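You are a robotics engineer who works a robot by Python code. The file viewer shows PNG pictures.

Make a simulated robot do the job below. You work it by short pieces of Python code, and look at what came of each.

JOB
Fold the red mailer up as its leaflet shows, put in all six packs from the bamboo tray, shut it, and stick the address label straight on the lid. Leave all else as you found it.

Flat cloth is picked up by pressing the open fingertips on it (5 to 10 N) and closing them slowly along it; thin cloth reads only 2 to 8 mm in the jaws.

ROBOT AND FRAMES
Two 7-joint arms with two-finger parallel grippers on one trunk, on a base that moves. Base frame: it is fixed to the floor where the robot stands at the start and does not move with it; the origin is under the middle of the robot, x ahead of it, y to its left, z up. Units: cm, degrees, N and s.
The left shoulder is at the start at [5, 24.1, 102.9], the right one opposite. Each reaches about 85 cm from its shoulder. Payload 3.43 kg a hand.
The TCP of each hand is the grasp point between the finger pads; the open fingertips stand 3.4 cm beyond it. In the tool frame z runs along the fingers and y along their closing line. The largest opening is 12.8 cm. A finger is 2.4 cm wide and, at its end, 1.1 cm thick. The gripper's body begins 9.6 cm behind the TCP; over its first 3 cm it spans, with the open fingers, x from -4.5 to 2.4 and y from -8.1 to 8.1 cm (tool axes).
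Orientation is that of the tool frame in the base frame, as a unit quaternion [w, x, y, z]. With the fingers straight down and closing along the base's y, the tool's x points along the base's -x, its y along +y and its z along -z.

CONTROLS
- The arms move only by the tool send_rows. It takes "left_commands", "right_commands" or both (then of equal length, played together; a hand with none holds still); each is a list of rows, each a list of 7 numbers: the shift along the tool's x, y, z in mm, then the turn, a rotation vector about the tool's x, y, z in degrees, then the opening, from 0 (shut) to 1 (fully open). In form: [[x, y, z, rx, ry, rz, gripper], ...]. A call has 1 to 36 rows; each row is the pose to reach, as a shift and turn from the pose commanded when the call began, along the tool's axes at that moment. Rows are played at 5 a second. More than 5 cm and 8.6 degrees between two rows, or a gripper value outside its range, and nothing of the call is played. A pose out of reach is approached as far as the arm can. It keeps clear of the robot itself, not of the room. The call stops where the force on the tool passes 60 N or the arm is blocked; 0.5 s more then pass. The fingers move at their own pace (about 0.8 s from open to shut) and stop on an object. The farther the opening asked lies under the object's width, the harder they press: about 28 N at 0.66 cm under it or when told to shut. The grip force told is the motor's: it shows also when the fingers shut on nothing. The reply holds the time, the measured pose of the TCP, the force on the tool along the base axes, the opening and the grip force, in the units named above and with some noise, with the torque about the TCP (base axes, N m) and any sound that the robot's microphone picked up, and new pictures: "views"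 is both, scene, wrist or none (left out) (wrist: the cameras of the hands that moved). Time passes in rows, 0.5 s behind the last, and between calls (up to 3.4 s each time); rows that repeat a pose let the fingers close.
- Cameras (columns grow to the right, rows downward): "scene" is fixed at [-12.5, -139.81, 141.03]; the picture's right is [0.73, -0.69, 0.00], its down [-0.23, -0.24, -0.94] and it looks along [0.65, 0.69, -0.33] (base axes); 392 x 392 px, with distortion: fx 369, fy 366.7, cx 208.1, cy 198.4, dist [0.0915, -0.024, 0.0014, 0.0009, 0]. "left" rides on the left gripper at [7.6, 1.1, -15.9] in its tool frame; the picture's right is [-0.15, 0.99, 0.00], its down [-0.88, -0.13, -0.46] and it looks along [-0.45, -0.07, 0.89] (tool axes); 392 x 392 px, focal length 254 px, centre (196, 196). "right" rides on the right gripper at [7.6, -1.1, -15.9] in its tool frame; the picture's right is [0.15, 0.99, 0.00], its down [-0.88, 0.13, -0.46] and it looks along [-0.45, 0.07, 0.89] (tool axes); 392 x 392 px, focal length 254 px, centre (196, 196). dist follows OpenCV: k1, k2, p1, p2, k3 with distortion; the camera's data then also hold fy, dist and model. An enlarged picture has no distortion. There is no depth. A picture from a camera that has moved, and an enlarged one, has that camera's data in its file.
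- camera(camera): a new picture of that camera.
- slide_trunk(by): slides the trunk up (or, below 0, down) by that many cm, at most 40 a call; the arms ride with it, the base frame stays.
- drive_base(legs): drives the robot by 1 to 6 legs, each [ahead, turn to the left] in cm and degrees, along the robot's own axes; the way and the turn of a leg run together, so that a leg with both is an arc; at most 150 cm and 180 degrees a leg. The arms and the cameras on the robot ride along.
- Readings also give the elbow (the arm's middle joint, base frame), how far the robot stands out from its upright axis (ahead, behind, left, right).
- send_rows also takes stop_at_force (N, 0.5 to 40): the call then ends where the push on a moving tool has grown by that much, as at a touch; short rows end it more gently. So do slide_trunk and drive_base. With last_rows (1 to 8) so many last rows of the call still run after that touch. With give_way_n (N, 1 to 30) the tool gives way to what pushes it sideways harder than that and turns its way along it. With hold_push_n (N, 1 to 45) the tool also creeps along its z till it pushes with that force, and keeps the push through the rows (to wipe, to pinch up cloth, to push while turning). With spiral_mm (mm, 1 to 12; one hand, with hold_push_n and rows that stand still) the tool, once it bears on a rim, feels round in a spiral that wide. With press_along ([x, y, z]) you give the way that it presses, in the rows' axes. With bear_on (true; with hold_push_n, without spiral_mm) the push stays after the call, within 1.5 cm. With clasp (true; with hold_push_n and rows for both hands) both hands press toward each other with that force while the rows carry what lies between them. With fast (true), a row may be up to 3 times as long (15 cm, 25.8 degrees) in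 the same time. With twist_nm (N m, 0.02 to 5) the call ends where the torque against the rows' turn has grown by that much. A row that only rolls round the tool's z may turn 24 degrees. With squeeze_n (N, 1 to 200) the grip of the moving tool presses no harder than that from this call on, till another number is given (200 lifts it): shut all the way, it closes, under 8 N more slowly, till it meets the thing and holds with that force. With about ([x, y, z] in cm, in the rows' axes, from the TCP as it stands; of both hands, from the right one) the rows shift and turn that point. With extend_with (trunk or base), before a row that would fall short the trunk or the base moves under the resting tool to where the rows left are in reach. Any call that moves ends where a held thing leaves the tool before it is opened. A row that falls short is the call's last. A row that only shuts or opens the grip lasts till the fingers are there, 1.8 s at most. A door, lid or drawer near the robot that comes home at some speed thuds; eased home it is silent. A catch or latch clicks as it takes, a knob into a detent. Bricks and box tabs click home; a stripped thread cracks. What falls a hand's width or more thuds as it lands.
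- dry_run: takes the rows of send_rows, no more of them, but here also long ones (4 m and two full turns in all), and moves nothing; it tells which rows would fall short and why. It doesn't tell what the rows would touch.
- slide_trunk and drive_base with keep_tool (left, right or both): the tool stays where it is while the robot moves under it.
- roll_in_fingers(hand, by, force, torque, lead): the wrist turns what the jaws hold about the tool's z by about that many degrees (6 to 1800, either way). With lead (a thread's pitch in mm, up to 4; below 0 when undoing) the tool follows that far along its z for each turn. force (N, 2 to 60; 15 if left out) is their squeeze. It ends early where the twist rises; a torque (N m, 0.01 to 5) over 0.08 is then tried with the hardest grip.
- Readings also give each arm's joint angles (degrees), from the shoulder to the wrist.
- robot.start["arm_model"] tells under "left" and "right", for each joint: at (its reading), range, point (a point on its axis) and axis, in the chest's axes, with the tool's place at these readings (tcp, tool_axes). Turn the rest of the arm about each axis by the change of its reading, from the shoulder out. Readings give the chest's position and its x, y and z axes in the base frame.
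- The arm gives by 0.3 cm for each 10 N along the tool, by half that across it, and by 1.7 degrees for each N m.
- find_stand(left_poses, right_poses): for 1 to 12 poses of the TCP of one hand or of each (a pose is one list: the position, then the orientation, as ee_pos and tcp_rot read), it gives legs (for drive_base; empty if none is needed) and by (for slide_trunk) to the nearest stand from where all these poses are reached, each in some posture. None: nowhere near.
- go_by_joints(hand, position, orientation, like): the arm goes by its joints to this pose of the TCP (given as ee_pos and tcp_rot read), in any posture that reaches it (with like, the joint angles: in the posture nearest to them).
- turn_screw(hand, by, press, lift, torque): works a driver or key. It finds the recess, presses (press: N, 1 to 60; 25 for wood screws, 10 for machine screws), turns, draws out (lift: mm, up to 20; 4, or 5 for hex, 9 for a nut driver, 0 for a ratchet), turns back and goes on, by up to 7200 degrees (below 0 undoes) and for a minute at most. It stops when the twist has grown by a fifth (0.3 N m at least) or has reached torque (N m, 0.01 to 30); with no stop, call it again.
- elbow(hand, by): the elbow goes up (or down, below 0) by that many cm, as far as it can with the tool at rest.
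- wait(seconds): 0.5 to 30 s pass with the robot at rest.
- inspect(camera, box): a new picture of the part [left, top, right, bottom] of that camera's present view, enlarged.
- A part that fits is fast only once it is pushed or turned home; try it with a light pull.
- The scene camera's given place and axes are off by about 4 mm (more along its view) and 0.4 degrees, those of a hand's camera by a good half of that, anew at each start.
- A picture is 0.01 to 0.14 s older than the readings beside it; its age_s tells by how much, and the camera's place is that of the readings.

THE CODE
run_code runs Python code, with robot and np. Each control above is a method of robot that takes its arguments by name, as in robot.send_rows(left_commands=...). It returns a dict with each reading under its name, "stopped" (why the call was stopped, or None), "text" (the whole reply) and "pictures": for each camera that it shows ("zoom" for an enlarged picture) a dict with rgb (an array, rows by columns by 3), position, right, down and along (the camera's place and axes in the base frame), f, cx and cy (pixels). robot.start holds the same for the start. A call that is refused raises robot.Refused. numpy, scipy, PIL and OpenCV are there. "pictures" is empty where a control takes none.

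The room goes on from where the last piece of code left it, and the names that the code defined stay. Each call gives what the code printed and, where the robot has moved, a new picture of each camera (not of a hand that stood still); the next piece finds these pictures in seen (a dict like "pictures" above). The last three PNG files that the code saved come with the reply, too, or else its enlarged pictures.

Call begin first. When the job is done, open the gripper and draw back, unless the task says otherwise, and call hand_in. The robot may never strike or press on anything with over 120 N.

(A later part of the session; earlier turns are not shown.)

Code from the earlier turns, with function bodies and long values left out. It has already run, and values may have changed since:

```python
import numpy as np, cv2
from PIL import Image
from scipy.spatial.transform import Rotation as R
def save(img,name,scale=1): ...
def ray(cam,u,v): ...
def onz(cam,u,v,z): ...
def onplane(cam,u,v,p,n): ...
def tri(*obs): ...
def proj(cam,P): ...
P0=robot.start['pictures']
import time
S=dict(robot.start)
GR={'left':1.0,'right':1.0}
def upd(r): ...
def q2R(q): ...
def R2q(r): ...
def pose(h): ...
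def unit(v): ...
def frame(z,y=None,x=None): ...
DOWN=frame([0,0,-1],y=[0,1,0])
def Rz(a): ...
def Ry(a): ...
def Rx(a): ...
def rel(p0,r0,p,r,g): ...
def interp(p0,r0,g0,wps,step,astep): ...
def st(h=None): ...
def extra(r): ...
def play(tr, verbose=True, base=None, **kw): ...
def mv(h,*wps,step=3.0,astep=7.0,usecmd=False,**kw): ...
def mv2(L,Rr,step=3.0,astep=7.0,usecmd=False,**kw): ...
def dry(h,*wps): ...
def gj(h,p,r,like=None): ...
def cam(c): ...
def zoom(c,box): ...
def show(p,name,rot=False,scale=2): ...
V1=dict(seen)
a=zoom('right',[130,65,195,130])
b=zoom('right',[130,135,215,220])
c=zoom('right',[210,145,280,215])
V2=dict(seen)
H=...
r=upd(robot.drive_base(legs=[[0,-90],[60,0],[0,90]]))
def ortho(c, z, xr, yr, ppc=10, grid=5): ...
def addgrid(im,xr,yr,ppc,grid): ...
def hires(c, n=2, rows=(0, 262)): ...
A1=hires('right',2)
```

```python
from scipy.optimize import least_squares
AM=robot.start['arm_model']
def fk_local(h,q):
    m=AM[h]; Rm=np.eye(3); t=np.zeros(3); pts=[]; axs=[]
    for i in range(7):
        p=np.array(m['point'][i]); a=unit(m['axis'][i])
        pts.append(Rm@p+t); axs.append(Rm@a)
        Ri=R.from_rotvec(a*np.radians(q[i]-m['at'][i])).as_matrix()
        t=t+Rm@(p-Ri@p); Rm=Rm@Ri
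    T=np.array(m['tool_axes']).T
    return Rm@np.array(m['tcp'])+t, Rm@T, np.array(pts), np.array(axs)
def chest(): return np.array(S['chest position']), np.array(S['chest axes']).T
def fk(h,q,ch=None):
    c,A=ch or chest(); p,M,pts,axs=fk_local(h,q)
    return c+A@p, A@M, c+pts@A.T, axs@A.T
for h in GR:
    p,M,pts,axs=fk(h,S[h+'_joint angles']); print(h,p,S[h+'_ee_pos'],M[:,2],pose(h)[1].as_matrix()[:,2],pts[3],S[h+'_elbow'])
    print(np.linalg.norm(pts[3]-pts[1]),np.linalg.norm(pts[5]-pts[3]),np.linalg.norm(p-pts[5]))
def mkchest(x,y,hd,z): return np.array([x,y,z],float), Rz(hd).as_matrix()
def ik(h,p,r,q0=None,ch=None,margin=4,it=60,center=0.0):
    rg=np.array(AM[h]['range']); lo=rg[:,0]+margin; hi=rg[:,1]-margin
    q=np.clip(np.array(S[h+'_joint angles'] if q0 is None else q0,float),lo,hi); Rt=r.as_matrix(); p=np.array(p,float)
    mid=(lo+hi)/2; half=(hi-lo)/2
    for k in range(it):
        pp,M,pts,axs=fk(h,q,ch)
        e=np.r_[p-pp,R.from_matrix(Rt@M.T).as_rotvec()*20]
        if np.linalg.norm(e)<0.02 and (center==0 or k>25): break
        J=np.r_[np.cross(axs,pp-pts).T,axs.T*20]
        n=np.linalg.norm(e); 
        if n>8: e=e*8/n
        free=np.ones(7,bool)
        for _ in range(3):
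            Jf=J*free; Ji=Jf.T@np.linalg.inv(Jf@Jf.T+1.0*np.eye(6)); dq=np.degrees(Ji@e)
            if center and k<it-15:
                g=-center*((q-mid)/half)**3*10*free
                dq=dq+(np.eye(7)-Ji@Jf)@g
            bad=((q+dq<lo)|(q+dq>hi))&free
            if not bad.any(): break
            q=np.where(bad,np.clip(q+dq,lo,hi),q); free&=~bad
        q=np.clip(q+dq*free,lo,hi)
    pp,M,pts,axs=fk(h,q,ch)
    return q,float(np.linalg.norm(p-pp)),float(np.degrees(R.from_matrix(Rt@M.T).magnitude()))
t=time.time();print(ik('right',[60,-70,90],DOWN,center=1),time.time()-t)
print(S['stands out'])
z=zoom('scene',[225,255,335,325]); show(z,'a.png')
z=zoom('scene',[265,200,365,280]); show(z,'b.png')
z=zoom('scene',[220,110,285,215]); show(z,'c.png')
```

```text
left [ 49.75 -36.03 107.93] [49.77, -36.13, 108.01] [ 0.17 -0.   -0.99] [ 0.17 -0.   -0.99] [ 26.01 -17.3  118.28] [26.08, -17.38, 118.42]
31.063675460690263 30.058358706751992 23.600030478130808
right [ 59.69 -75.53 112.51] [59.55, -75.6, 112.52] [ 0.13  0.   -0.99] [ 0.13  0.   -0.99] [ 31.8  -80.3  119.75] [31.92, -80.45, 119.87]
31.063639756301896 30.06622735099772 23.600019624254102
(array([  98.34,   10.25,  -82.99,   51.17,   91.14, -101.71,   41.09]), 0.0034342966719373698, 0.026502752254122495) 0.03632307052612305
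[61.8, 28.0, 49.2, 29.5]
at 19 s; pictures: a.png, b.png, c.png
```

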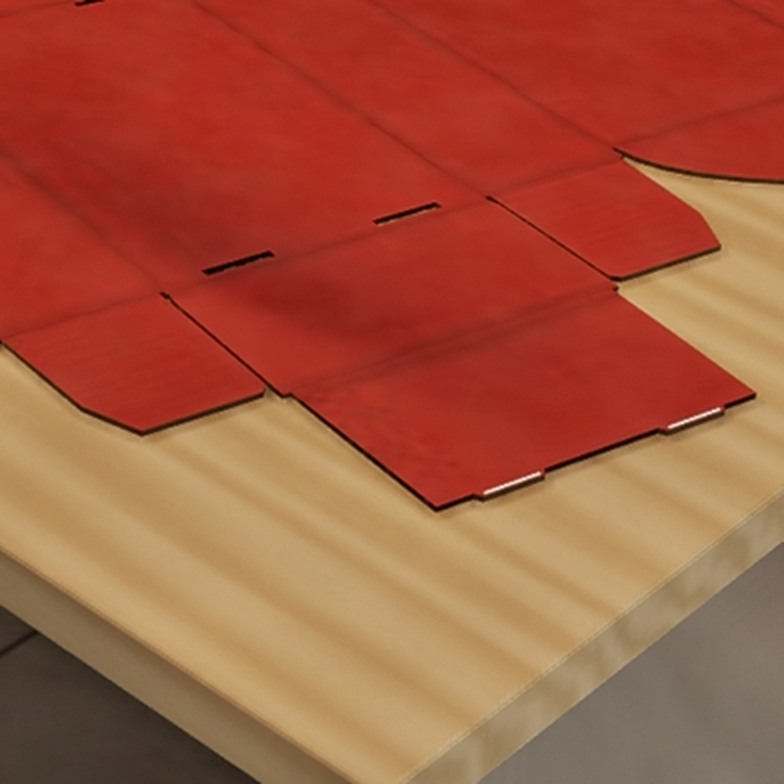

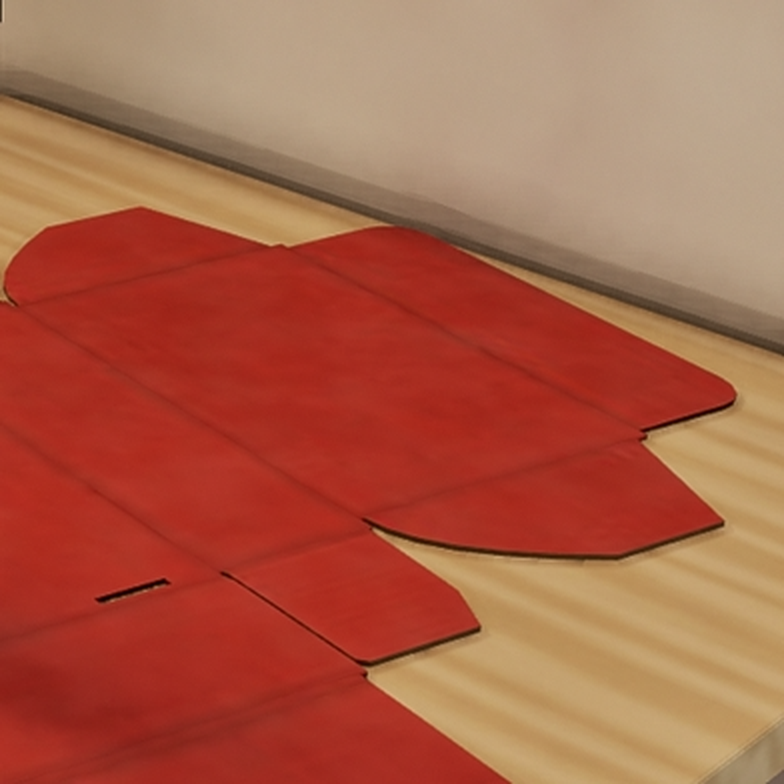

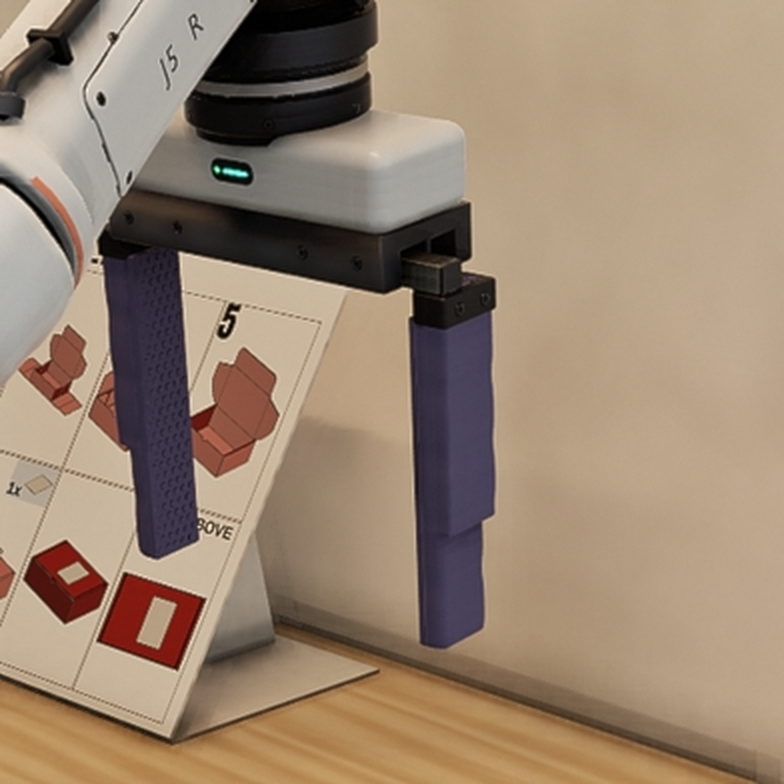

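```python
mv2([([55,-40,92],DOWN,0.0)],[([54,-90,92],DOWN,0.0)])
def touch(h,d,dist,f=3,step=0.25,**kw):
    p,r=pose(h)
    x=mv(h,(p+unit(d)*dist,None),step=step,stop_at_force=f,**kw); return x
for h in GR:
    mv(h,(pose(h)[0]*[1,1,0]+[0,0,86.5],DOWN))
    touch(h,[0,0,-1],4,3,0.2)
    r=upd(robot.wait(seconds=0.5)); st(h)
```

```text
>> left joints allow a turn about the tool's z of: [30.0, -320.0] | right joints allow a turn about the tool's z of: [140.0, -200.0]
left p [ 55.08 -40.12  92.04] z [-0. -0. -1.] y [-0.  1. -0.] F [-0.1, 0.6, -0.4] w 0.02 gf 19.3 q [110.7, 32.6, -100.4, 76.3, -73.2, 95.1, -136.7]
right p [ 54.08 -90.18  92.04] z [ 0.  0. -1.] y [0. 1. 0.] F [0.4, 0.3, 0.3] w 0.0 gf 21.8 q [111.8, 44.1, -101.5, 77.5, 104.5, -97.1, 32.4]
>> left joints allow a turn about the tool's z of: [30.0, -320.0]
left p [ 55.05 -40.2   86.36] z [ 0.    0.01 -1.  ] y [0.   1.   0.01] F [-0.8, -0.8, 0.2] w 0.02 gf 19.8 q [105.6, 33.7, -102.0, 79.8, -77.0, 89.4, -134.9]
>> left joints allow a turn about the tool's z of: [30.0, -320.0] | stopped in row 18 (left hand): the force on the tool changed by as much as was asked; the commanded pose now lies on the row's line, as far along as the tool got
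STOPPED stopped in row 18 (left hand): the force on the tool changed by as much as was asked; the commanded pose now lies on the row's line, as far along as the tool got
left p [ 54.8  -40.08  83.36] z [ 0.    0.01 -1.  ] y [0.   1.   0.01] F [0.7, 0.4, -0.3] w 0.02 gf 19.1 q [104.3, 34.3, -104.7, 81.4, -77.6, 85.6, -134.5]
left p [ 54.8  -40.08  83.36] z [ 0.    0.01 -1.  ] y [0.   1.   0.01] F [0.7, -0.2, 0.1] w 0.02 gf 18.9 q [104.3, 34.3, -104.7, 81.4, -77.6, 85.6, -134.4]
>> right joints allow a turn about the tool's z of: [140.0, -200.0]
right p [ 53.96 -90.16  86.57] z [-0.  0. -1.] y [0. 1. 0.] F [0.8, 0.3, 0.0] w 0.0 gf 21.8 q [106.4, 46.0, -102.1, 81.1, 101.4, -91.7, 33.7]
>> right joints allow a turn about the tool's z of: [140.0, -200.0] | stopped in row 18 (right hand): the force on the tool changed by as much as was asked; the commanded pose now lies on the row's line, as far along as the tool got
STOPPED stopped in row 18 (right hand): the force on the tool changed by as much as was asked; the commanded pose now lies on the row's line, as far along as the tool got
right p [ 53.99 -90.14  83.4 ] z [-0.  0. -1.] y [0. 1. 0.] F [-1.2, -2.1, 0.3] w 0.0 gf 22.4 q [103.5, 46.4, -103.6, 82.2, 99.9, -87.7, 34.2]
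right p [ 53.99 -90.13  83.4 ] z [ 0.  0. -1.] y [0. 1. 0.] F [-0.2, 0.1, -0.5] w 0.0 gf 21.9 q [103.5, 46.4, -103.6, 82.2, 99.9, -87.7, 34.2]
at 32 s; pictures: scene, right, left
```

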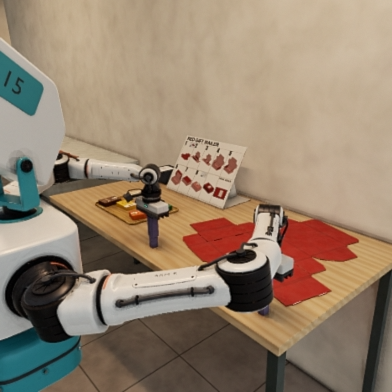

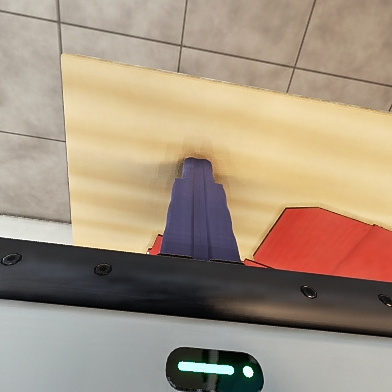

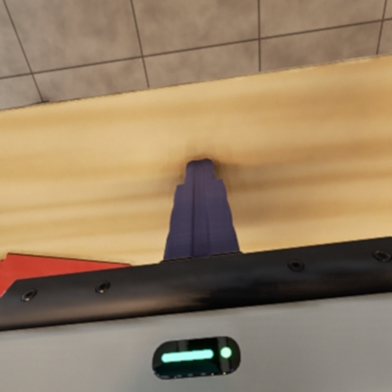

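```python
ZT=80.0
def Fm(h,t=0.5):
    upd(robot.wait(seconds=t)); return np.array(S[h+'_force'])
p,r=pose('right')
for dz in (0.1,0.2,0.3):
    mv('right',(p-[0,0,dz],None),usecmd=True,verbose=False); print(Fm('right'))
mv2([([52,-36,100],DOWN,1.0)],[([56,-82,100],DOWN,1.0)],verbose=False)
z=zoom('right',[60,130,130,200]); show(z,'a.png')
A2=hires('right',3)
save(ortho(A2,80.15,(45,95),(-102,-52),19),'b.png')
```

```text
right p [ 54.   -90.13  83.4 ] z [-0.  0. -1.] y [0. 1. 0.] F [-1.8, -1.0, 1.9] w 0.0 gf 21.4 q [103.5, 46.3, -103.6, 82.2, 99.9, -87.7, 34.2]
[-0.4 -0.3  0.6]
right p [ 54.05 -90.13  83.4 ] z [ 0.  0. -1.] y [0. 1. 0.] F [-0.9, -1.9, 4.1] w 0.0 gf 21.9 q [103.5, 46.2, -103.6, 82.1, 99.8, -87.6, 34.3]
[-1.3 -0.9  4.4]
right p [ 54.05 -90.13  83.4 ] z [ 0.  0. -1.] y [0. 1. 0.] F [-1.0, -1.7, 5.5] w 0.0 gf 21.9 q [103.4, 46.3, -103.6, 82.2, 99.7, -87.6, 34.3]
[-1.6 -2.   6.2]
left p [ 52.05 -35.91 100.12] z [-0.  0. -1.] y [0. 1. 0.] F [-0.5, -0.5, -1.1] w 12.82 gf 0.1 q [119.5, 38.0, -98.3, 77.4, -69.3, 104.9, -139.2]
right p [ 56.05 -81.85  99.52] z [ 0.  0. -1.] y [0. 1. 0.] F [-0.7, 0.6, 0.3] w 12.82 gf 0.0 q [115.3, 28.3, -96.2, 63.5, 107.6, -105.1, 36.0]
at 36 s; pictures: scene, right, left, a.png, b.png
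```

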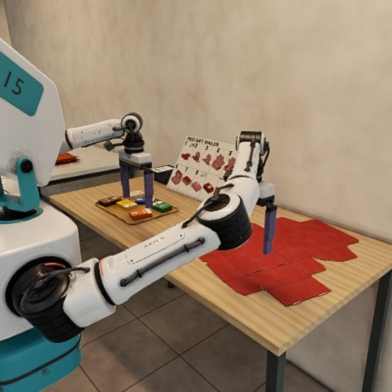

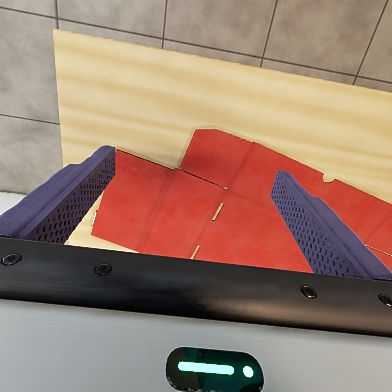

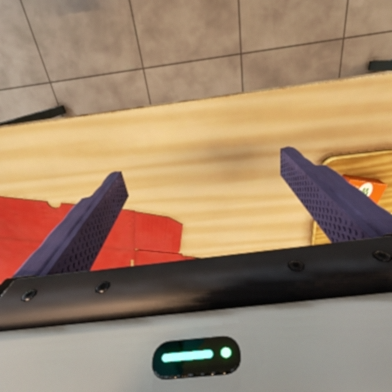

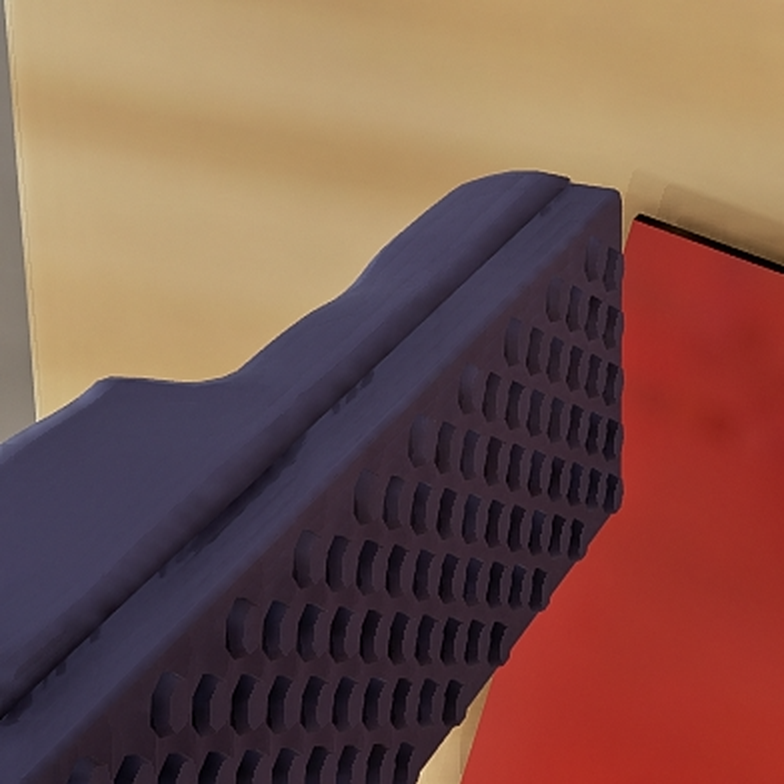

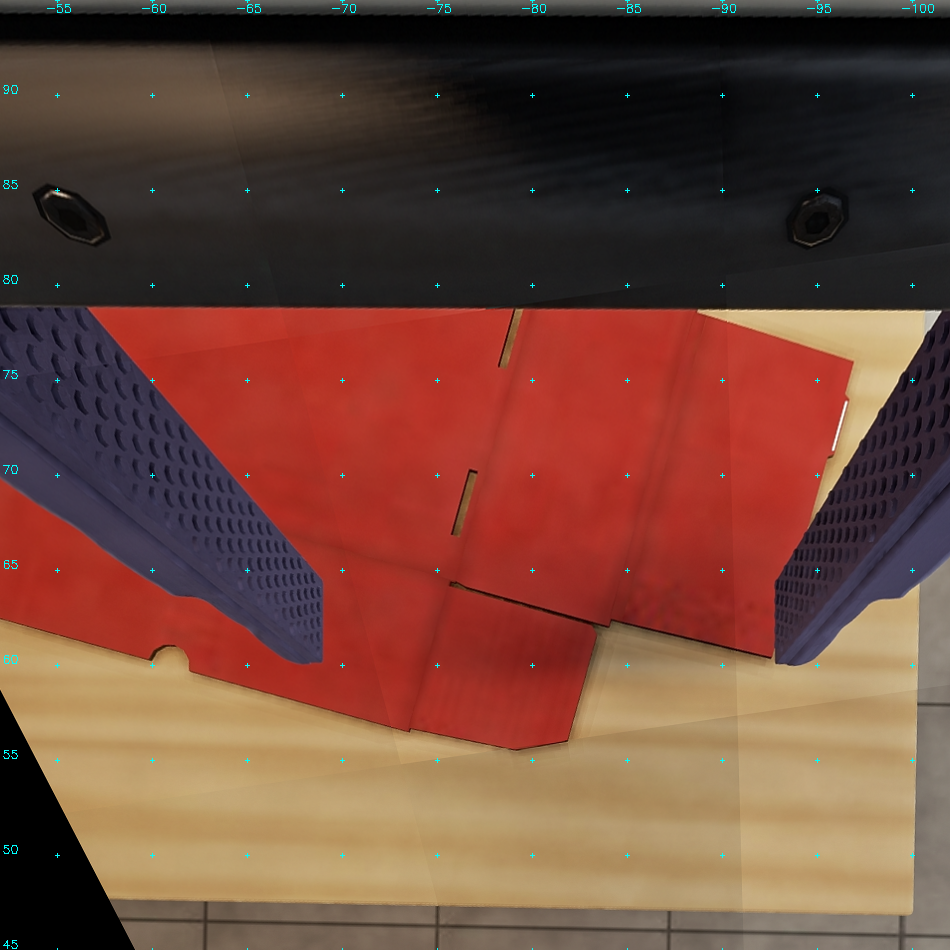

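```python
def orthoF(c,O,U,V,ur,vr,ppc=10,grid=5):
    us=np.arange(ur[1],ur[0],-1/ppc); vs=np.arange(vr[1],vr[0],-1/ppc)
    X,Y=np.meshgrid(us,vs,indexing='ij')
    P=np.array(O)+X.reshape(-1,1)*np.array(U)+Y.reshape(-1,1)*np.array(V)
    uv=proj(c,P).astype(np.float32)
    im=cv2.remap(np.ascontiguousarray(c['rgb']),uv[:,0].reshape(X.shape)-0.5,uv[:,1].reshape(X.shape)-0.5,cv2.INTER_CUBIC)
    return addgrid(im,ur,vr,ppc,grid) if grid else im
cs=np.array([onz(A1,*p,80.15) for p in [(622,337),(388,233),(324,378),(527,453)]]); print(cs)
O=cs.mean(0); v=unit(cs[0]-cs[1]+cs[3]-cs[2]); hd=np.degrees(np.arctan2(v[1],v[0]))-90; print(O,hd)
U=Rz(hd).apply([1,0,0]);V=Rz(hd).apply([0,1,0])
save(orthoF(A1,O,U,V,(-20,28),(-34,34),15,2),'a.png')
z=zoom('scene',[265,175,375,285])
save(orthoF(z,O,U,V,(0,48),(-30,30),15,2),'b.png')
save(orthoF(A2,O,U,V,(-20,12),(-34,2),28,2),'c.png')
```

```text
[[ 71.52 -50.02  80.15]
 [ 64.47 -75.69  80.15]
 [ 81.43 -80.44  80.15]
 [ 88.5  -55.07  80.15]]
[ 76.48 -65.3   80.15] -15.462323979084744
at 36 s; pictures: a.png, b.png, c.png
```

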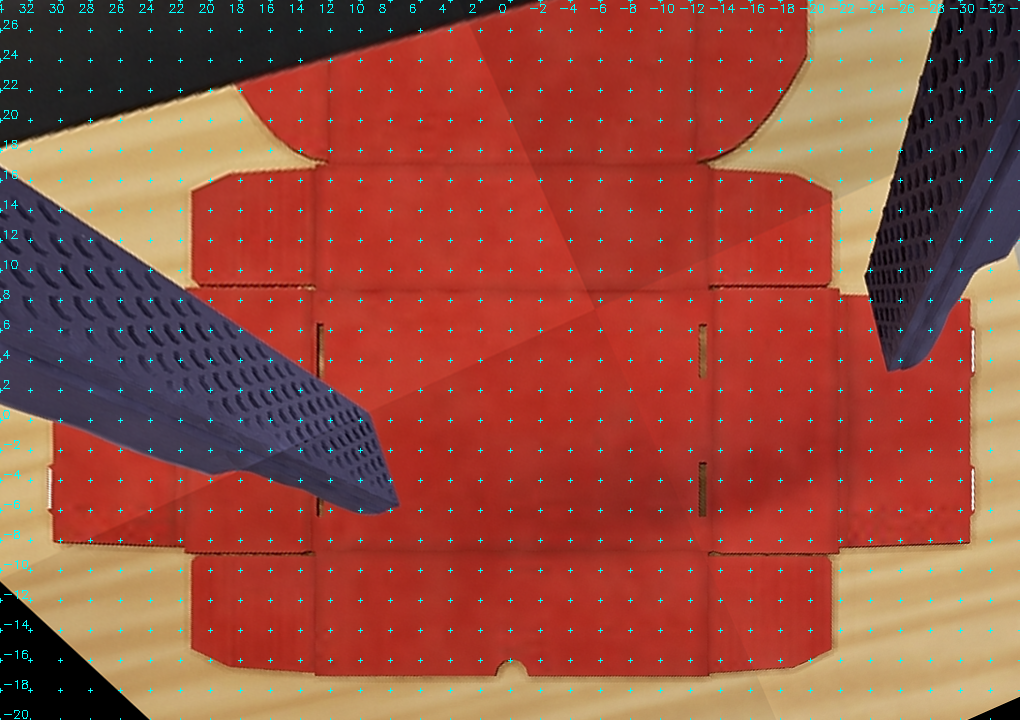

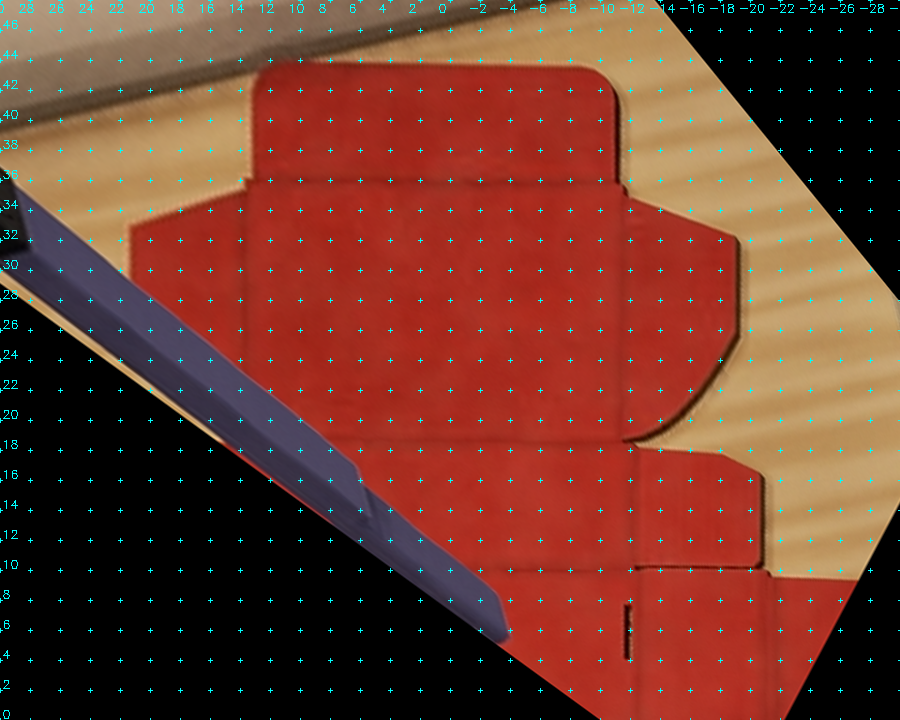

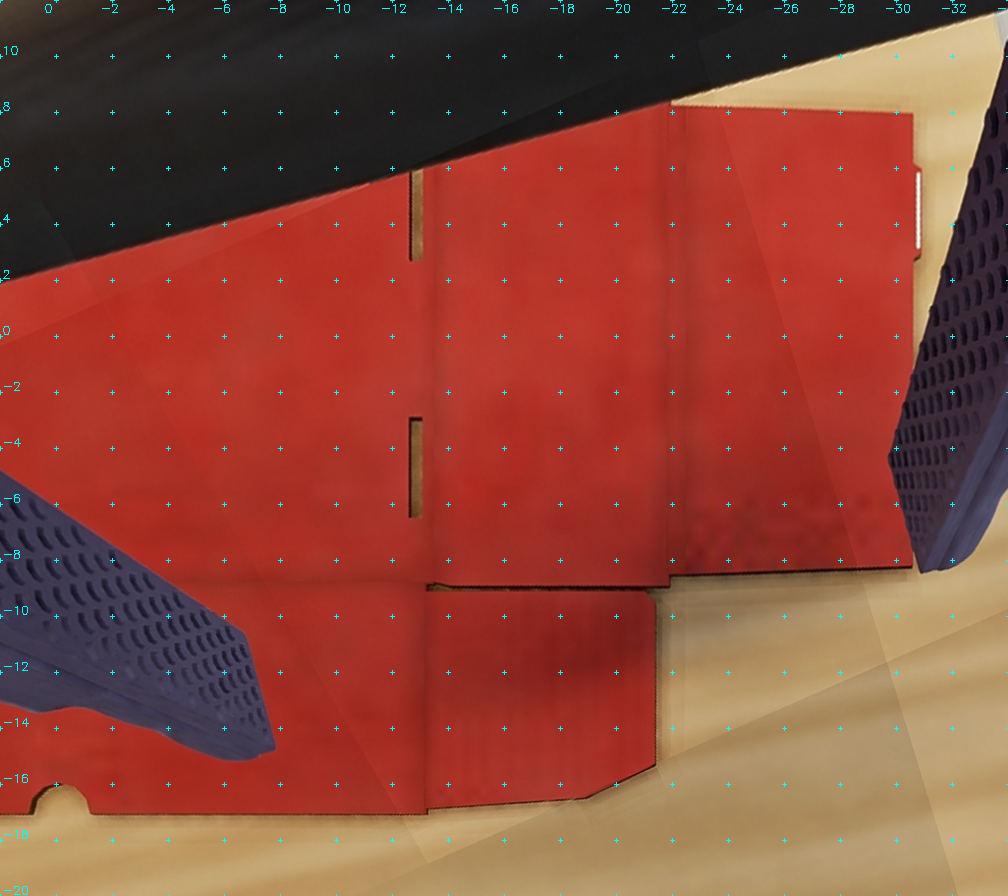

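```python
print(onz(P0['right'],300,15,10),onz(P0['right'],205,2,10))
dry('right',([52,-80,100],Rz(-80)*DOWN),([52,-80,100],Rz(-150)*DOWN))
dry('right',([52,-80,100],Rz(80)*DOWN),([52,-80,100],Rz(160)*DOWN))
```

```text
[13.47 22.1  10.  ] [ 14.73 -12.17  10.  ]
every row is in reach
every row is in reach
at 36 s; pictures: scene
```

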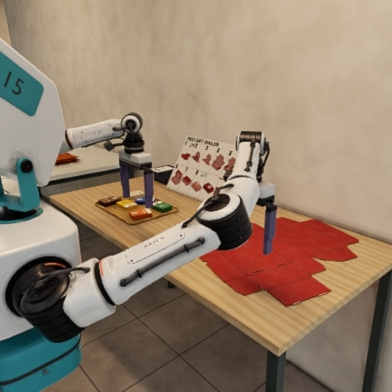

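```python
mv('right',([52,-84,100],Rz(80)*DOWN),([52,-84,100],Rz(140)*DOWN),astep=8)
c=cam('right'); BK=c
im=c['rgb'].copy()
for z,col in((10,(255,0,0)),(80,(0,255,0))):
    for x in range(0,50,10):
        pts=proj(c,[[x+1.3,y,z] for y in np.arange(-95,-30,2)])
        cv2.polylines(im,[pts.astype(np.int32)],False,col,1)
show(im,'a.png')
z=zoom('scene',[0,130,200,392]); show(z,'b.png')
```

```text
>> right joints allow a turn about the tool's z of: [280.0, -70.0]
right p [ 52.06 -84.04 100.26] z [-0. -0. -1.] y [-0.64 -0.77  0.  ] F [-0.1, 0.2, -0.1] w 12.82 gf 0.1 q [115.9, 37.2, -93.0, 76.5, 107.6, -107.1, -99.4]
at 41 s; pictures: scene, right, a.png, b.png
```

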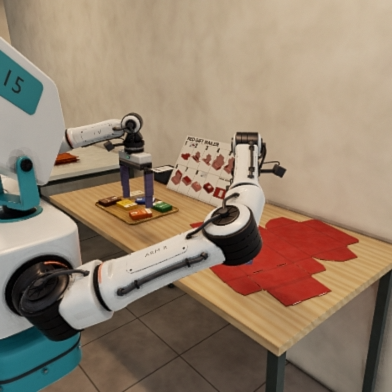

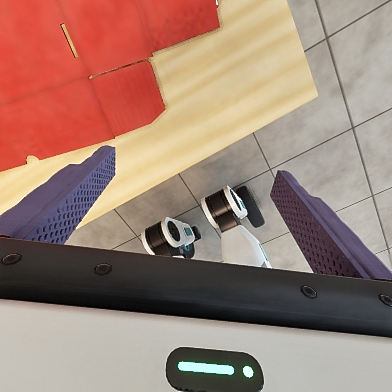

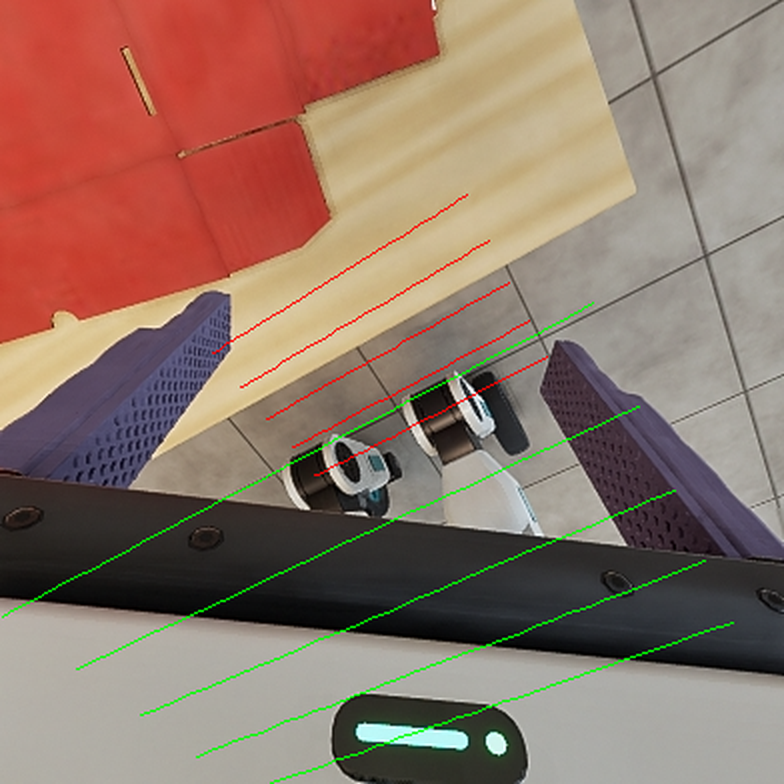

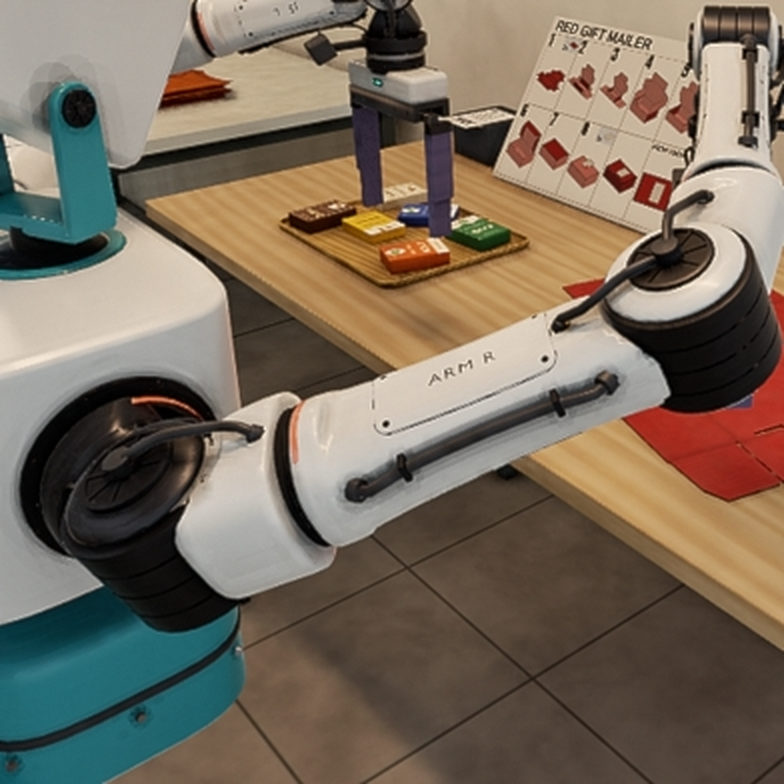

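```python
mv('right',([48,-82,100],Rz(70)*DOWN),([48,-82,100],DOWN),astep=8,verbose=False)
mv('left',([48,-38,100],DOWN),verbose=False)
r=upd(robot.slide_trunk(by=7))
r=upd(robot.drive_base(legs=[[0,-22],[15,0],[0,21]])); print(r['text'])
CMD={h:pose(h) for h in GR}
```

```text
right p [ 48.03 -82.    99.91] z [-0. -0. -1.] y [ 0.  1. -0.] F [-0.4, 0.0, -0.2] w 12.82 gf 0.0 q [127.8, 38.8, -107.1, 87.9, 118.3, -98.8, 46.4]
left p [ 47.82 -37.92  99.94] z [ 0.  0. -1.] y [0. 1. 0.] F [0.0, 0.7, 0.8] w 12.82 gf 0.1 q [121.0, 41.2, -96.5, 89.1, -66.9, 104.2, -130.1]
clock: 51.4
left_ee_pos: [61.71, -44.07, 107.09]
left_tcp_rot: [0.004, 0.006, 1.0, -0.002]
left_force: [-0.5, -0.1, -1.1]
left_wrist_torque: [-0.01, 0.03, 0.04]
left_width: 12.82
left_finger_force: 0.0
left_joint angles: [121.6, 41.5, -97.5, 89.3, -66.4, 103.4, -130.5]
left_elbow: [41.74, -22.87, 122.52]
right_ee_pos: [61.33, -88.29, 106.88]
right_tcp_rot: [0.001, 0.007, 1.0, -0.002]
right_force: [0.6, 0.4, -0.2]
right_wrist_torque: [-0.02, -0.05, -0.02]
right_width: 12.82
right_finger_force: 0.0
right_joint angles: [128.2, 38.8, -107.9, 88.0, 118.7, -98.4, 46.3]
right_elbow: [39.26, -108.01, 125.52]
trunk travel left (down, up): [-27.2, 12.9]
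robot x, y, heading: [15.03, -65.25, -1.0]
stands out: [51.7, 28.0, 49.8, 49.1]
chest position: [14.89, -65.38, 109.98]
chest axes: [[0.9998, -0.0195, 0.0], [0.0195, 0.9998, 0.0], [0.0, 0.0, 1.0]]
at 51 s; pictures: scene, right, left
```

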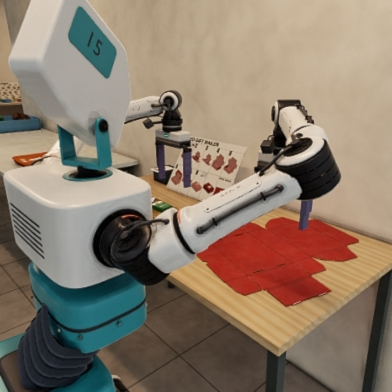

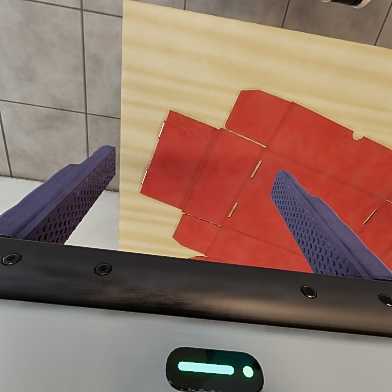

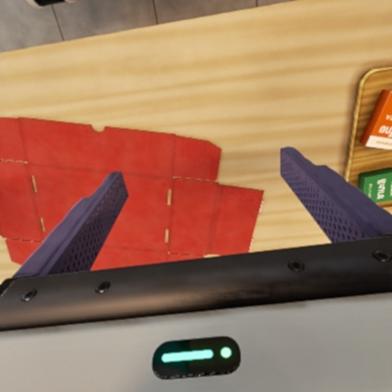

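```python
BO=np.array([76.48,-65.3,80.0]); BH=-15.46
def B(u,v,w=0): return BO+Rz(BH).apply([u,v,w])
def Bd(u,v,w=0): return Rz(BH).apply([u,v,w])
def toB(p): return Rz(-BH).apply(np.array(p)-BO)
def BR(r): return Rz(BH)*r
mv('left',([55,-36,104],DOWN),verbose=False)
mv('right',(B(-4,-2,12),BR(DOWN)),(B(-4,-2,5),None))
touch('right',[0,0,-1],2,3,0.2)
print(Fm('right'))
```

```text
left p [ 54.99 -35.91 104.16] z [ 0.  0. -1.] y [0.01 1.   0.  ] F [0.2, 1.0, -1.0] w 12.82 gf 0.1 q [122.6, 61.7, -96.7, 107.6, -68.4, 106.0, -131.0]
>> right joints allow a turn about the tool's z of: [110.0, -230.0]
right p [ 72.   -66.02  85.03] z [ 0. -0. -1.] y [ 0.27  0.96 -0.  ] F [0.5, -0.2, -0.4] w 12.82 gf 0.1 q [97.7, -4.9, -112.8, 45.5, 112.1, -79.2, 61.1]
>> right joints allow a turn about the tool's z of: [110.0, -230.0] | stopped in row 9 (right hand): the force on the tool changed by as much as was asked; the commanded pose now lies on the row's line, as far along as the tool got
STOPPED stopped in row 9 (right hand): the force on the tool changed by as much as was asked; the commanded pose now lies on the row's line, as far along as the tool got
right p [ 72.01 -66.06  83.79] z [ 0. -0. -1.] y [ 0.27  0.96 -0.  ] F [0.2, 0.3, 0.8] w 12.82 gf 0.0 q [96.2, -4.8, -112.8, 45.5, 111.1, -78.2, 61.2]
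[ 0.  -1.   0.1]
at 58 s; pictures: scene, right, left
```

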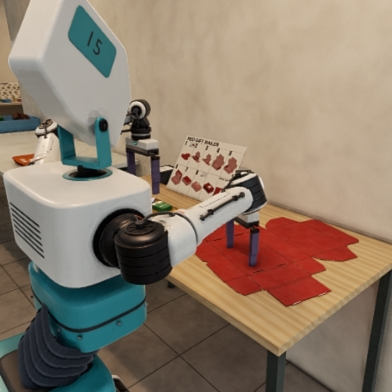

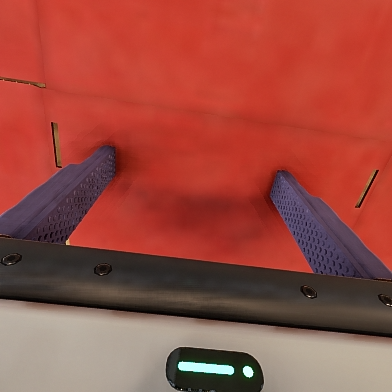

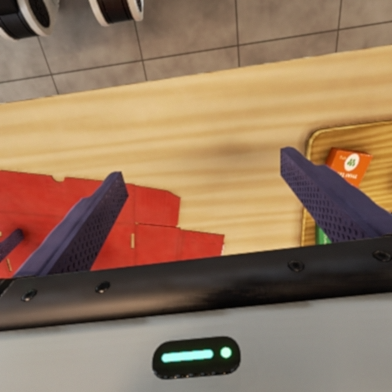

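```python
r=mv('right',(None,None,None,5),hold_push_n=6)
p,rot=pose('right'); loc=toB(p); print(loc)
BO=np.array([61,-66,80.]); BH=-1.0
tgt=B(loc[0],loc[1],loc[2])
r=mv('right',(p+[-3,0,0],None),(tgt,BR(DOWN)),step=0.7,astep=1.2,hold_push_n=6)
print(Fm('right'))
```

```text
>> right joints allow a turn about the tool's z of: [110.0, -230.0]
right p [ 72.02 -66.06  83.79] z [ 0. -0. -1.] y [ 0.27  0.96 -0.  ] F [-0.4, -0.8, 5.0] w 12.77 gf 0.0 q [96.1, -4.9, -112.7, 45.3, 110.9, -78.2, 61.1]
[-4.1  -1.92  3.79]
>> right joints allow a turn about the tool's z of: [120.0, -250.0]
right p [ 56.94 -67.82  83.65] z [ 0.01 -0.   -1.  ] y [ 0.02  1.   -0.  ] F [3.2, 0.7, 7.0] w 12.77 gf 0.0 q [104.2, 12.8, -111.8, 97.0, 102.0, -70.3, 79.5]
[ 2.3 -0.1  6.2]
at 65 s; pictures: scene, right
```

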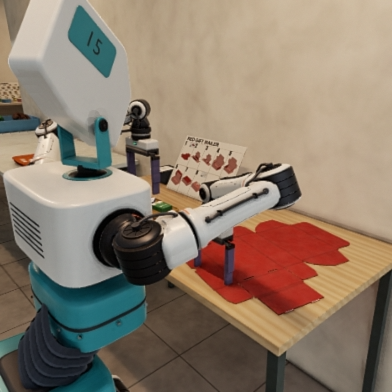

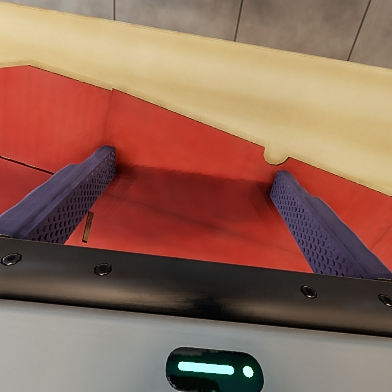

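```python
p,rot=pose('right')
mv('right',(p+[0,0,3],None),([60,-70,108],DOWN),verbose=False)
A3=hires('right',2)
save(ortho(A3,80.15,(42,100),(-102,-28),13),'b.png')
```

```text
right p [ 59.96 -70.02 107.97] z [-0.01  0.   -1.  ] y [-0.  1.  0.] F [1.2, 0.2, 0.3] w 12.81 gf 0.1 q [122.2, 13.8, -96.2, 77.6, 120.7, -98.5, 63.2]
at 67 s; pictures: scene, right, b.png
```

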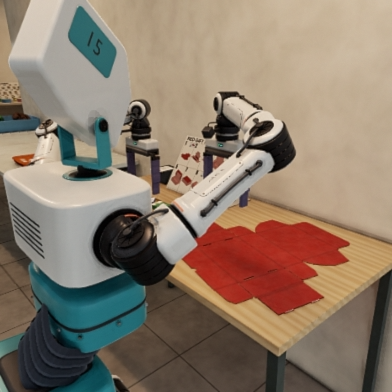

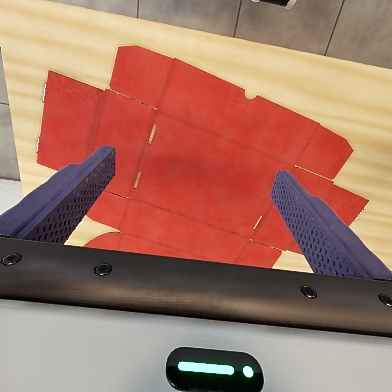

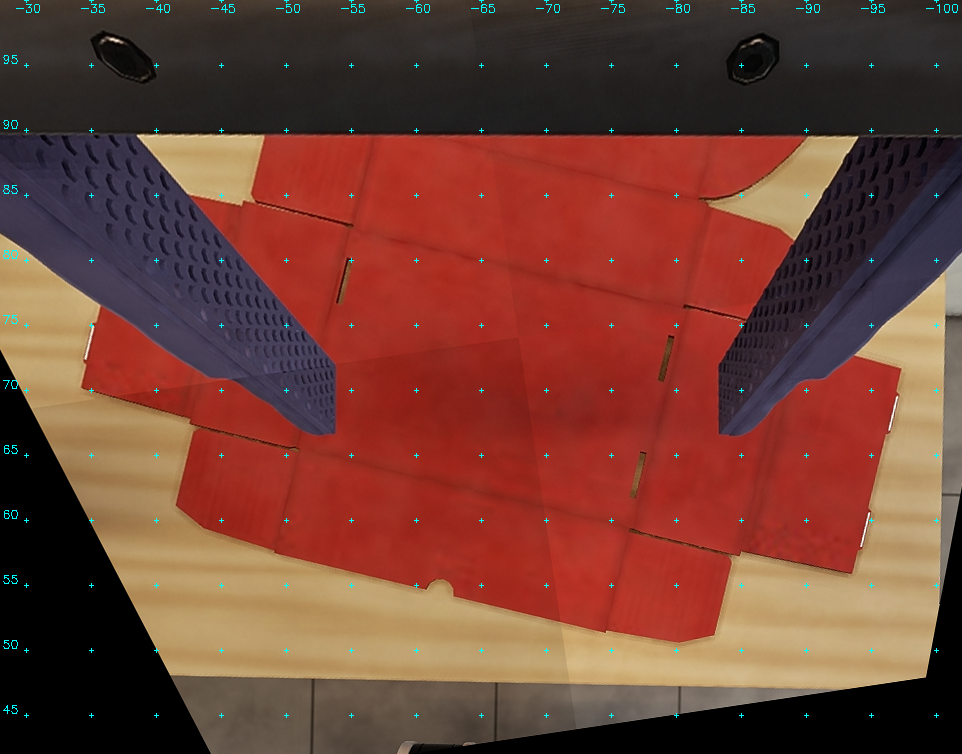

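```python
BO=np.array([70.95,-65.6,80.]); BH=-13.6
mv('right',(B(2,-3,12),BR(DOWN)),(B(2,-3,4.6),None),verbose=False)
touch('right',[0,0,-1],2,3,0.2,verbose=False)
r=mv('right',(None,None,None,5),hold_push_n=14,verbose=False)
def slot(c):
    im=c['rgb'].astype(int); 
    return im
ims=[cam('right')['rgb']]
for i in range(3):
    p,rot=pose('right')
    r=mv('right',(p+[-1.5,0,0],None),step=0.25,hold_push_n=14,verbose=False); print(S['right_wrist_torque'])
    ims.append(cam('right')['rgb'])
save(np.vstack([np.hstack([ims[0][:260],ims[1][:260]]),np.hstack([ims[2][:260],ims[3][:260]])]),'a.png',1.3)
```

```text
right p [ 72.52 -68.9   84.65] z [ 0.  0. -1.] y [0.23 0.97 0.  ] F [-0.3, -0.2, -0.3] w 12.81 gf 0.1 q [96.0, 0.6, -109.3, 49.7, 107.2, -79.5, 58.7]
STOPPED stopped in row 6 (right hand): the force on the tool changed by as much as was asked; the commanded pose now lies on the row's line, as far along as the tool got
right p [ 72.5  -69.12  83.74] z [ 0. -0. -1.] y [0.23 0.97 0.  ] F [0.1, 0.9, 0.5] w 12.81 gf 0.1 q [95.0, 0.6, -109.3, 49.6, 106.5, -78.8, 58.8]
right p [ 72.5  -69.12  83.73] z [ 0. -0. -1.] y [0.23 0.97 0.  ] F [-1.4, -0.6, 13.3] w 12.81 gf 0.1 q [94.7, 0.4, -109.1, 49.2, 106.2, -78.9, 58.6]
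right p [ 71.34 -69.    83.82] z [ 0.01 -0.   -1.  ] y [ 0.23  0.97 -0.  ] F [5.2, 0.7, 12.5] w 12.79 gf 0.1 q [95.9, 3.0, -109.2, 56.1, 105.1, -77.5, 62.9]
[-0.15, 0.03, 0.04]
right p [ 69.83 -69.02  83.81] z [ 0.01 -0.   -1.  ] y [ 0.23  0.97 -0.  ] F [5.4, -0.2, 13.4] w 12.79 gf 0.1 q [96.7, 5.2, -109.1, 61.9, 104.3, -76.8, 66.3]
[-0.26, -0.01, 0.03]
right p [ 68.4  -68.98  83.68] z [ 0.01 -0.   -1.  ] y [ 0.23  0.97 -0.  ] F [4.5, -0.7, 13.1] w 12.74 gf 0.0 q [97.5, 7.0, -109.1, 67.3, 103.6, -76.1, 69.7]
[-0.11, 0.01, 0.06]
at 78 s; pictures: scene, right, a.png
```

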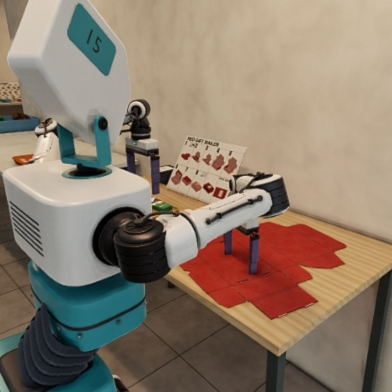

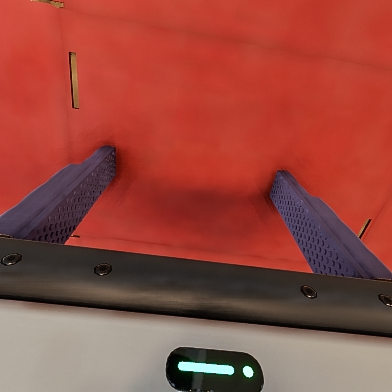

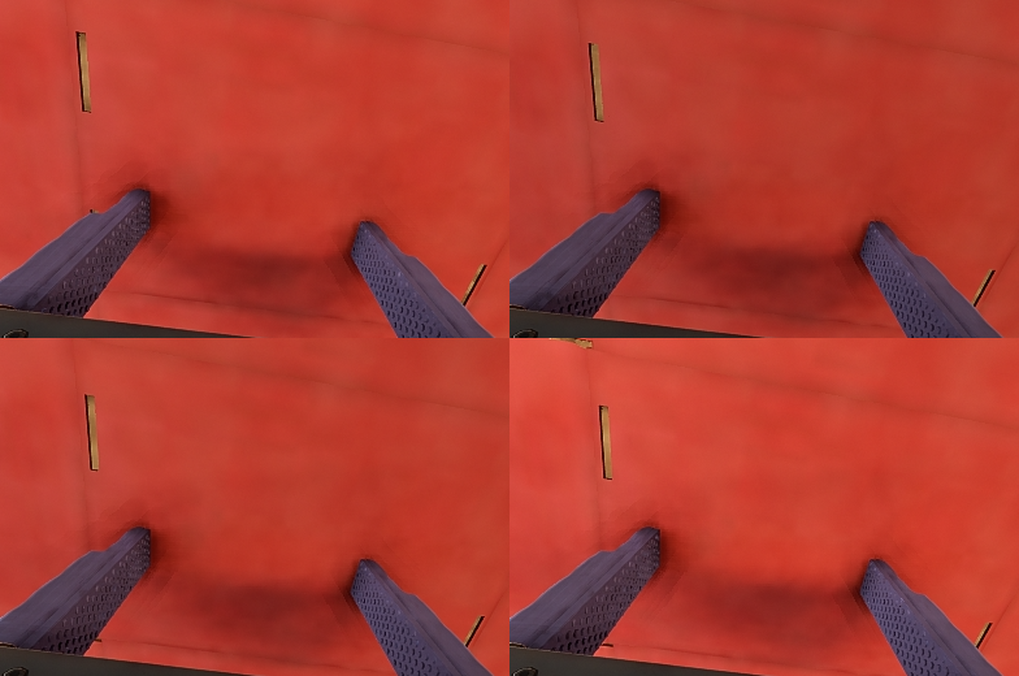

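```python
TH=0.25
PAN={}
def addp(n,par,pt,ax,poly): PAN[n]=dict(par=par,pt=np.array([*pt,0.]),ax=np.array([*ax,0.]),poly=np.array([[a,b,0.] for a,b in poly]))
addp('base',None,(0,0),(1,0),[(-8.7,13.4),(-8.7,-13.4),(8.7,-13.4),(8.7,13.4)])
addp('F','base',(-8.7,0),(0,1),[(-8.7,13.1),(-17.0,13.1),(-17,1),(-16,0),(-17,-1),(-17.0,-13.1),(-8.7,-13.1)])
addp('K','base',(8.7,0),(0,-1),[(8.7,13.1),(17.1,13.1),(17.1,-13.1),(8.7,-13.1)])
addp('lid','K',(17.1,0),(0,-1),[(17.1,12.35),(34.4,12.35),(34.4,-12.35),(17.1,-12.35)])
addp('T','lid',(34.4,0),(0,-1),[(34.4,12.05),(40.2,12.05),(41.6,11.4),(42.2,10),(42.2,-10),(41.6,-11.4),(40.2,-12.05),(34.4,-12.05)])
for s,n in((1,'L'),(-1,'R')):
    addp('eF'+n,'F',(0,13.1*s),(s,0),[(-8.95,13.1*s),(-9.0,21.3*s),(-15.25,21.3*s),(-16.45,18.8*s),(-16.85,13.1*s)])
    addp('eK'+n,'K',(0,13.1*s),(s,0),[(8.95,13.1*s),(9.0,21.3*s),(15.25,21.3*s),(16.45,18.8*s),(16.85,13.1*s)])
    addp('d'+n,'lid',(0,12.35*s),(s,0),[(17.2,12.35*s),(17.7,14*s),(19,15.8*s),(21.3,17.8*s),(24.2,19.8*s),(30.8,19.8*s),(33.6,12.35*s)])
    addp('S'+n,'base',(0,13.4*s),(s,0),[(-8.8,13.4*s),(-8.8,21.8*s),(8.8,21.8*s),(8.8,13.4*s)])
    addp('P'+n,'S'+n,(0,21.8*s),(s,0),[(-8.4,21.8*s),(-8.4,22.4*s),(8.4,22.4*s),(8.4,21.8*s)])
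    addp('I'+n,'P'+n,(0,22.4*s),(s,0),[(-8.4,22.4*s),(-8.1,30.5*s),(-6.2,30.5*s),(-6.1,30.85*s),(-3,30.85*s),(-2.9,30.5*s),(2.9,30.5*s),(3,30.85*s),(6.1,30.85*s),(6.2,30.5*s),(8.1,30.5*s),(8.4,22.4*s)])
ANG={n:0.0 for n in PAN}
def pw(n,pts,ang=None,bo=None,bh=None):
    ang=ANG if ang is None else ang; bo=BO if bo is None else bo; bh=BH if bh is None else bh
    P=np.atleast_2d(np.array(pts,float))
    if P.shape[1]==2: P=np.c_[P,np.zeros(len(P))]
    while PAN[n]['par']:
        d=PAN[n]; P=R.from_rotvec(d['ax']*np.radians(ang[n])).apply(P-d['pt'])+d['pt']; n=d['par']
    return Rz(bh).apply(P+[0,0,TH*0.7])+bo
def overlay(c,name=None,scale=2,ang=None,rot=False,only=None):
    im=np.array(Image.fromarray(c['rgb']).resize((int(c['rgb'].shape[1]*scale),int(c['rgb'].shape[0]*scale)),Image.LANCZOS))
    for n,d in PAN.items():
        if only and n not in only: continue
        P=pw(n,d['poly'],ang)
        if (((P-c['position'])@c['along'])<2).any(): continue
        uv=(proj(c,P)*scale-0.5)
        if np.abs(uv).max()>1e4: continue
        cv2.polylines(im,[np.round(uv*8).astype(np.int32)],True,(0,255,255),1,cv2.LINE_AA,3)
    if name: save(im[::-1,::-1] if rot else im,name)
    return im
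def fit(obs,free,apply=True):
    # obs: (cam, panel, (u,v), (px,py))
    global BO,BH
    def un(x):
        a=dict(ANG);bo=BO.copy();bh=BH
        for k,val in zip(free,x):
            if k=='x':bo[0]=val
            elif k=='y':bo[1]=val
            elif k=='z':bo[2]=val
            elif k=='h':bh=val
            else:a[k]=val
        return a,bo,bh
    x0=[{'x':BO[0],'y':BO[1],'z':BO[2],'h':BH}.get(k,ANG.get(k)) for k in free]
    def res(x):
        a,bo,bh=un(x); out=[]
        for c,n,uv,px in obs:
            P=pw(n,[uv],a,bo,bh); d=(P[0]-c['position'])@c['along']
            out+=list((proj(c,P)[0]-px)*d/c['f'])
        return np.array(out)
    s=least_squares(res,x0); a,bo,bh=un(s.x)
    print(dict(zip(free,s.x.round(2).tolist())),'res cm',np.hypot(*s.fun.reshape(-1,2).T))
    if apply: ANG.update(a);BO=bo;BH=bh
p,rot=pose('right')
mv('right',(p+[0,0,3],None),([58,-70,108],DOWN),verbose=False)
A4=hires('right',2)
BO=np.array([68.9,-65.6,80.])
overlay(A4,'a.png',1.3)
```

```text
right p [ 57.67 -70.28 107.4 ] z [-0.01  0.   -1.  ] y [0. 1. 0.] F [0.0, -0.3, 0.1] w 12.79 gf 0.1 q [121.5, 16.6, -94.2, 85.1, 120.1, -97.4, 68.5]
at 80 s; pictures: scene, right, a.png
```

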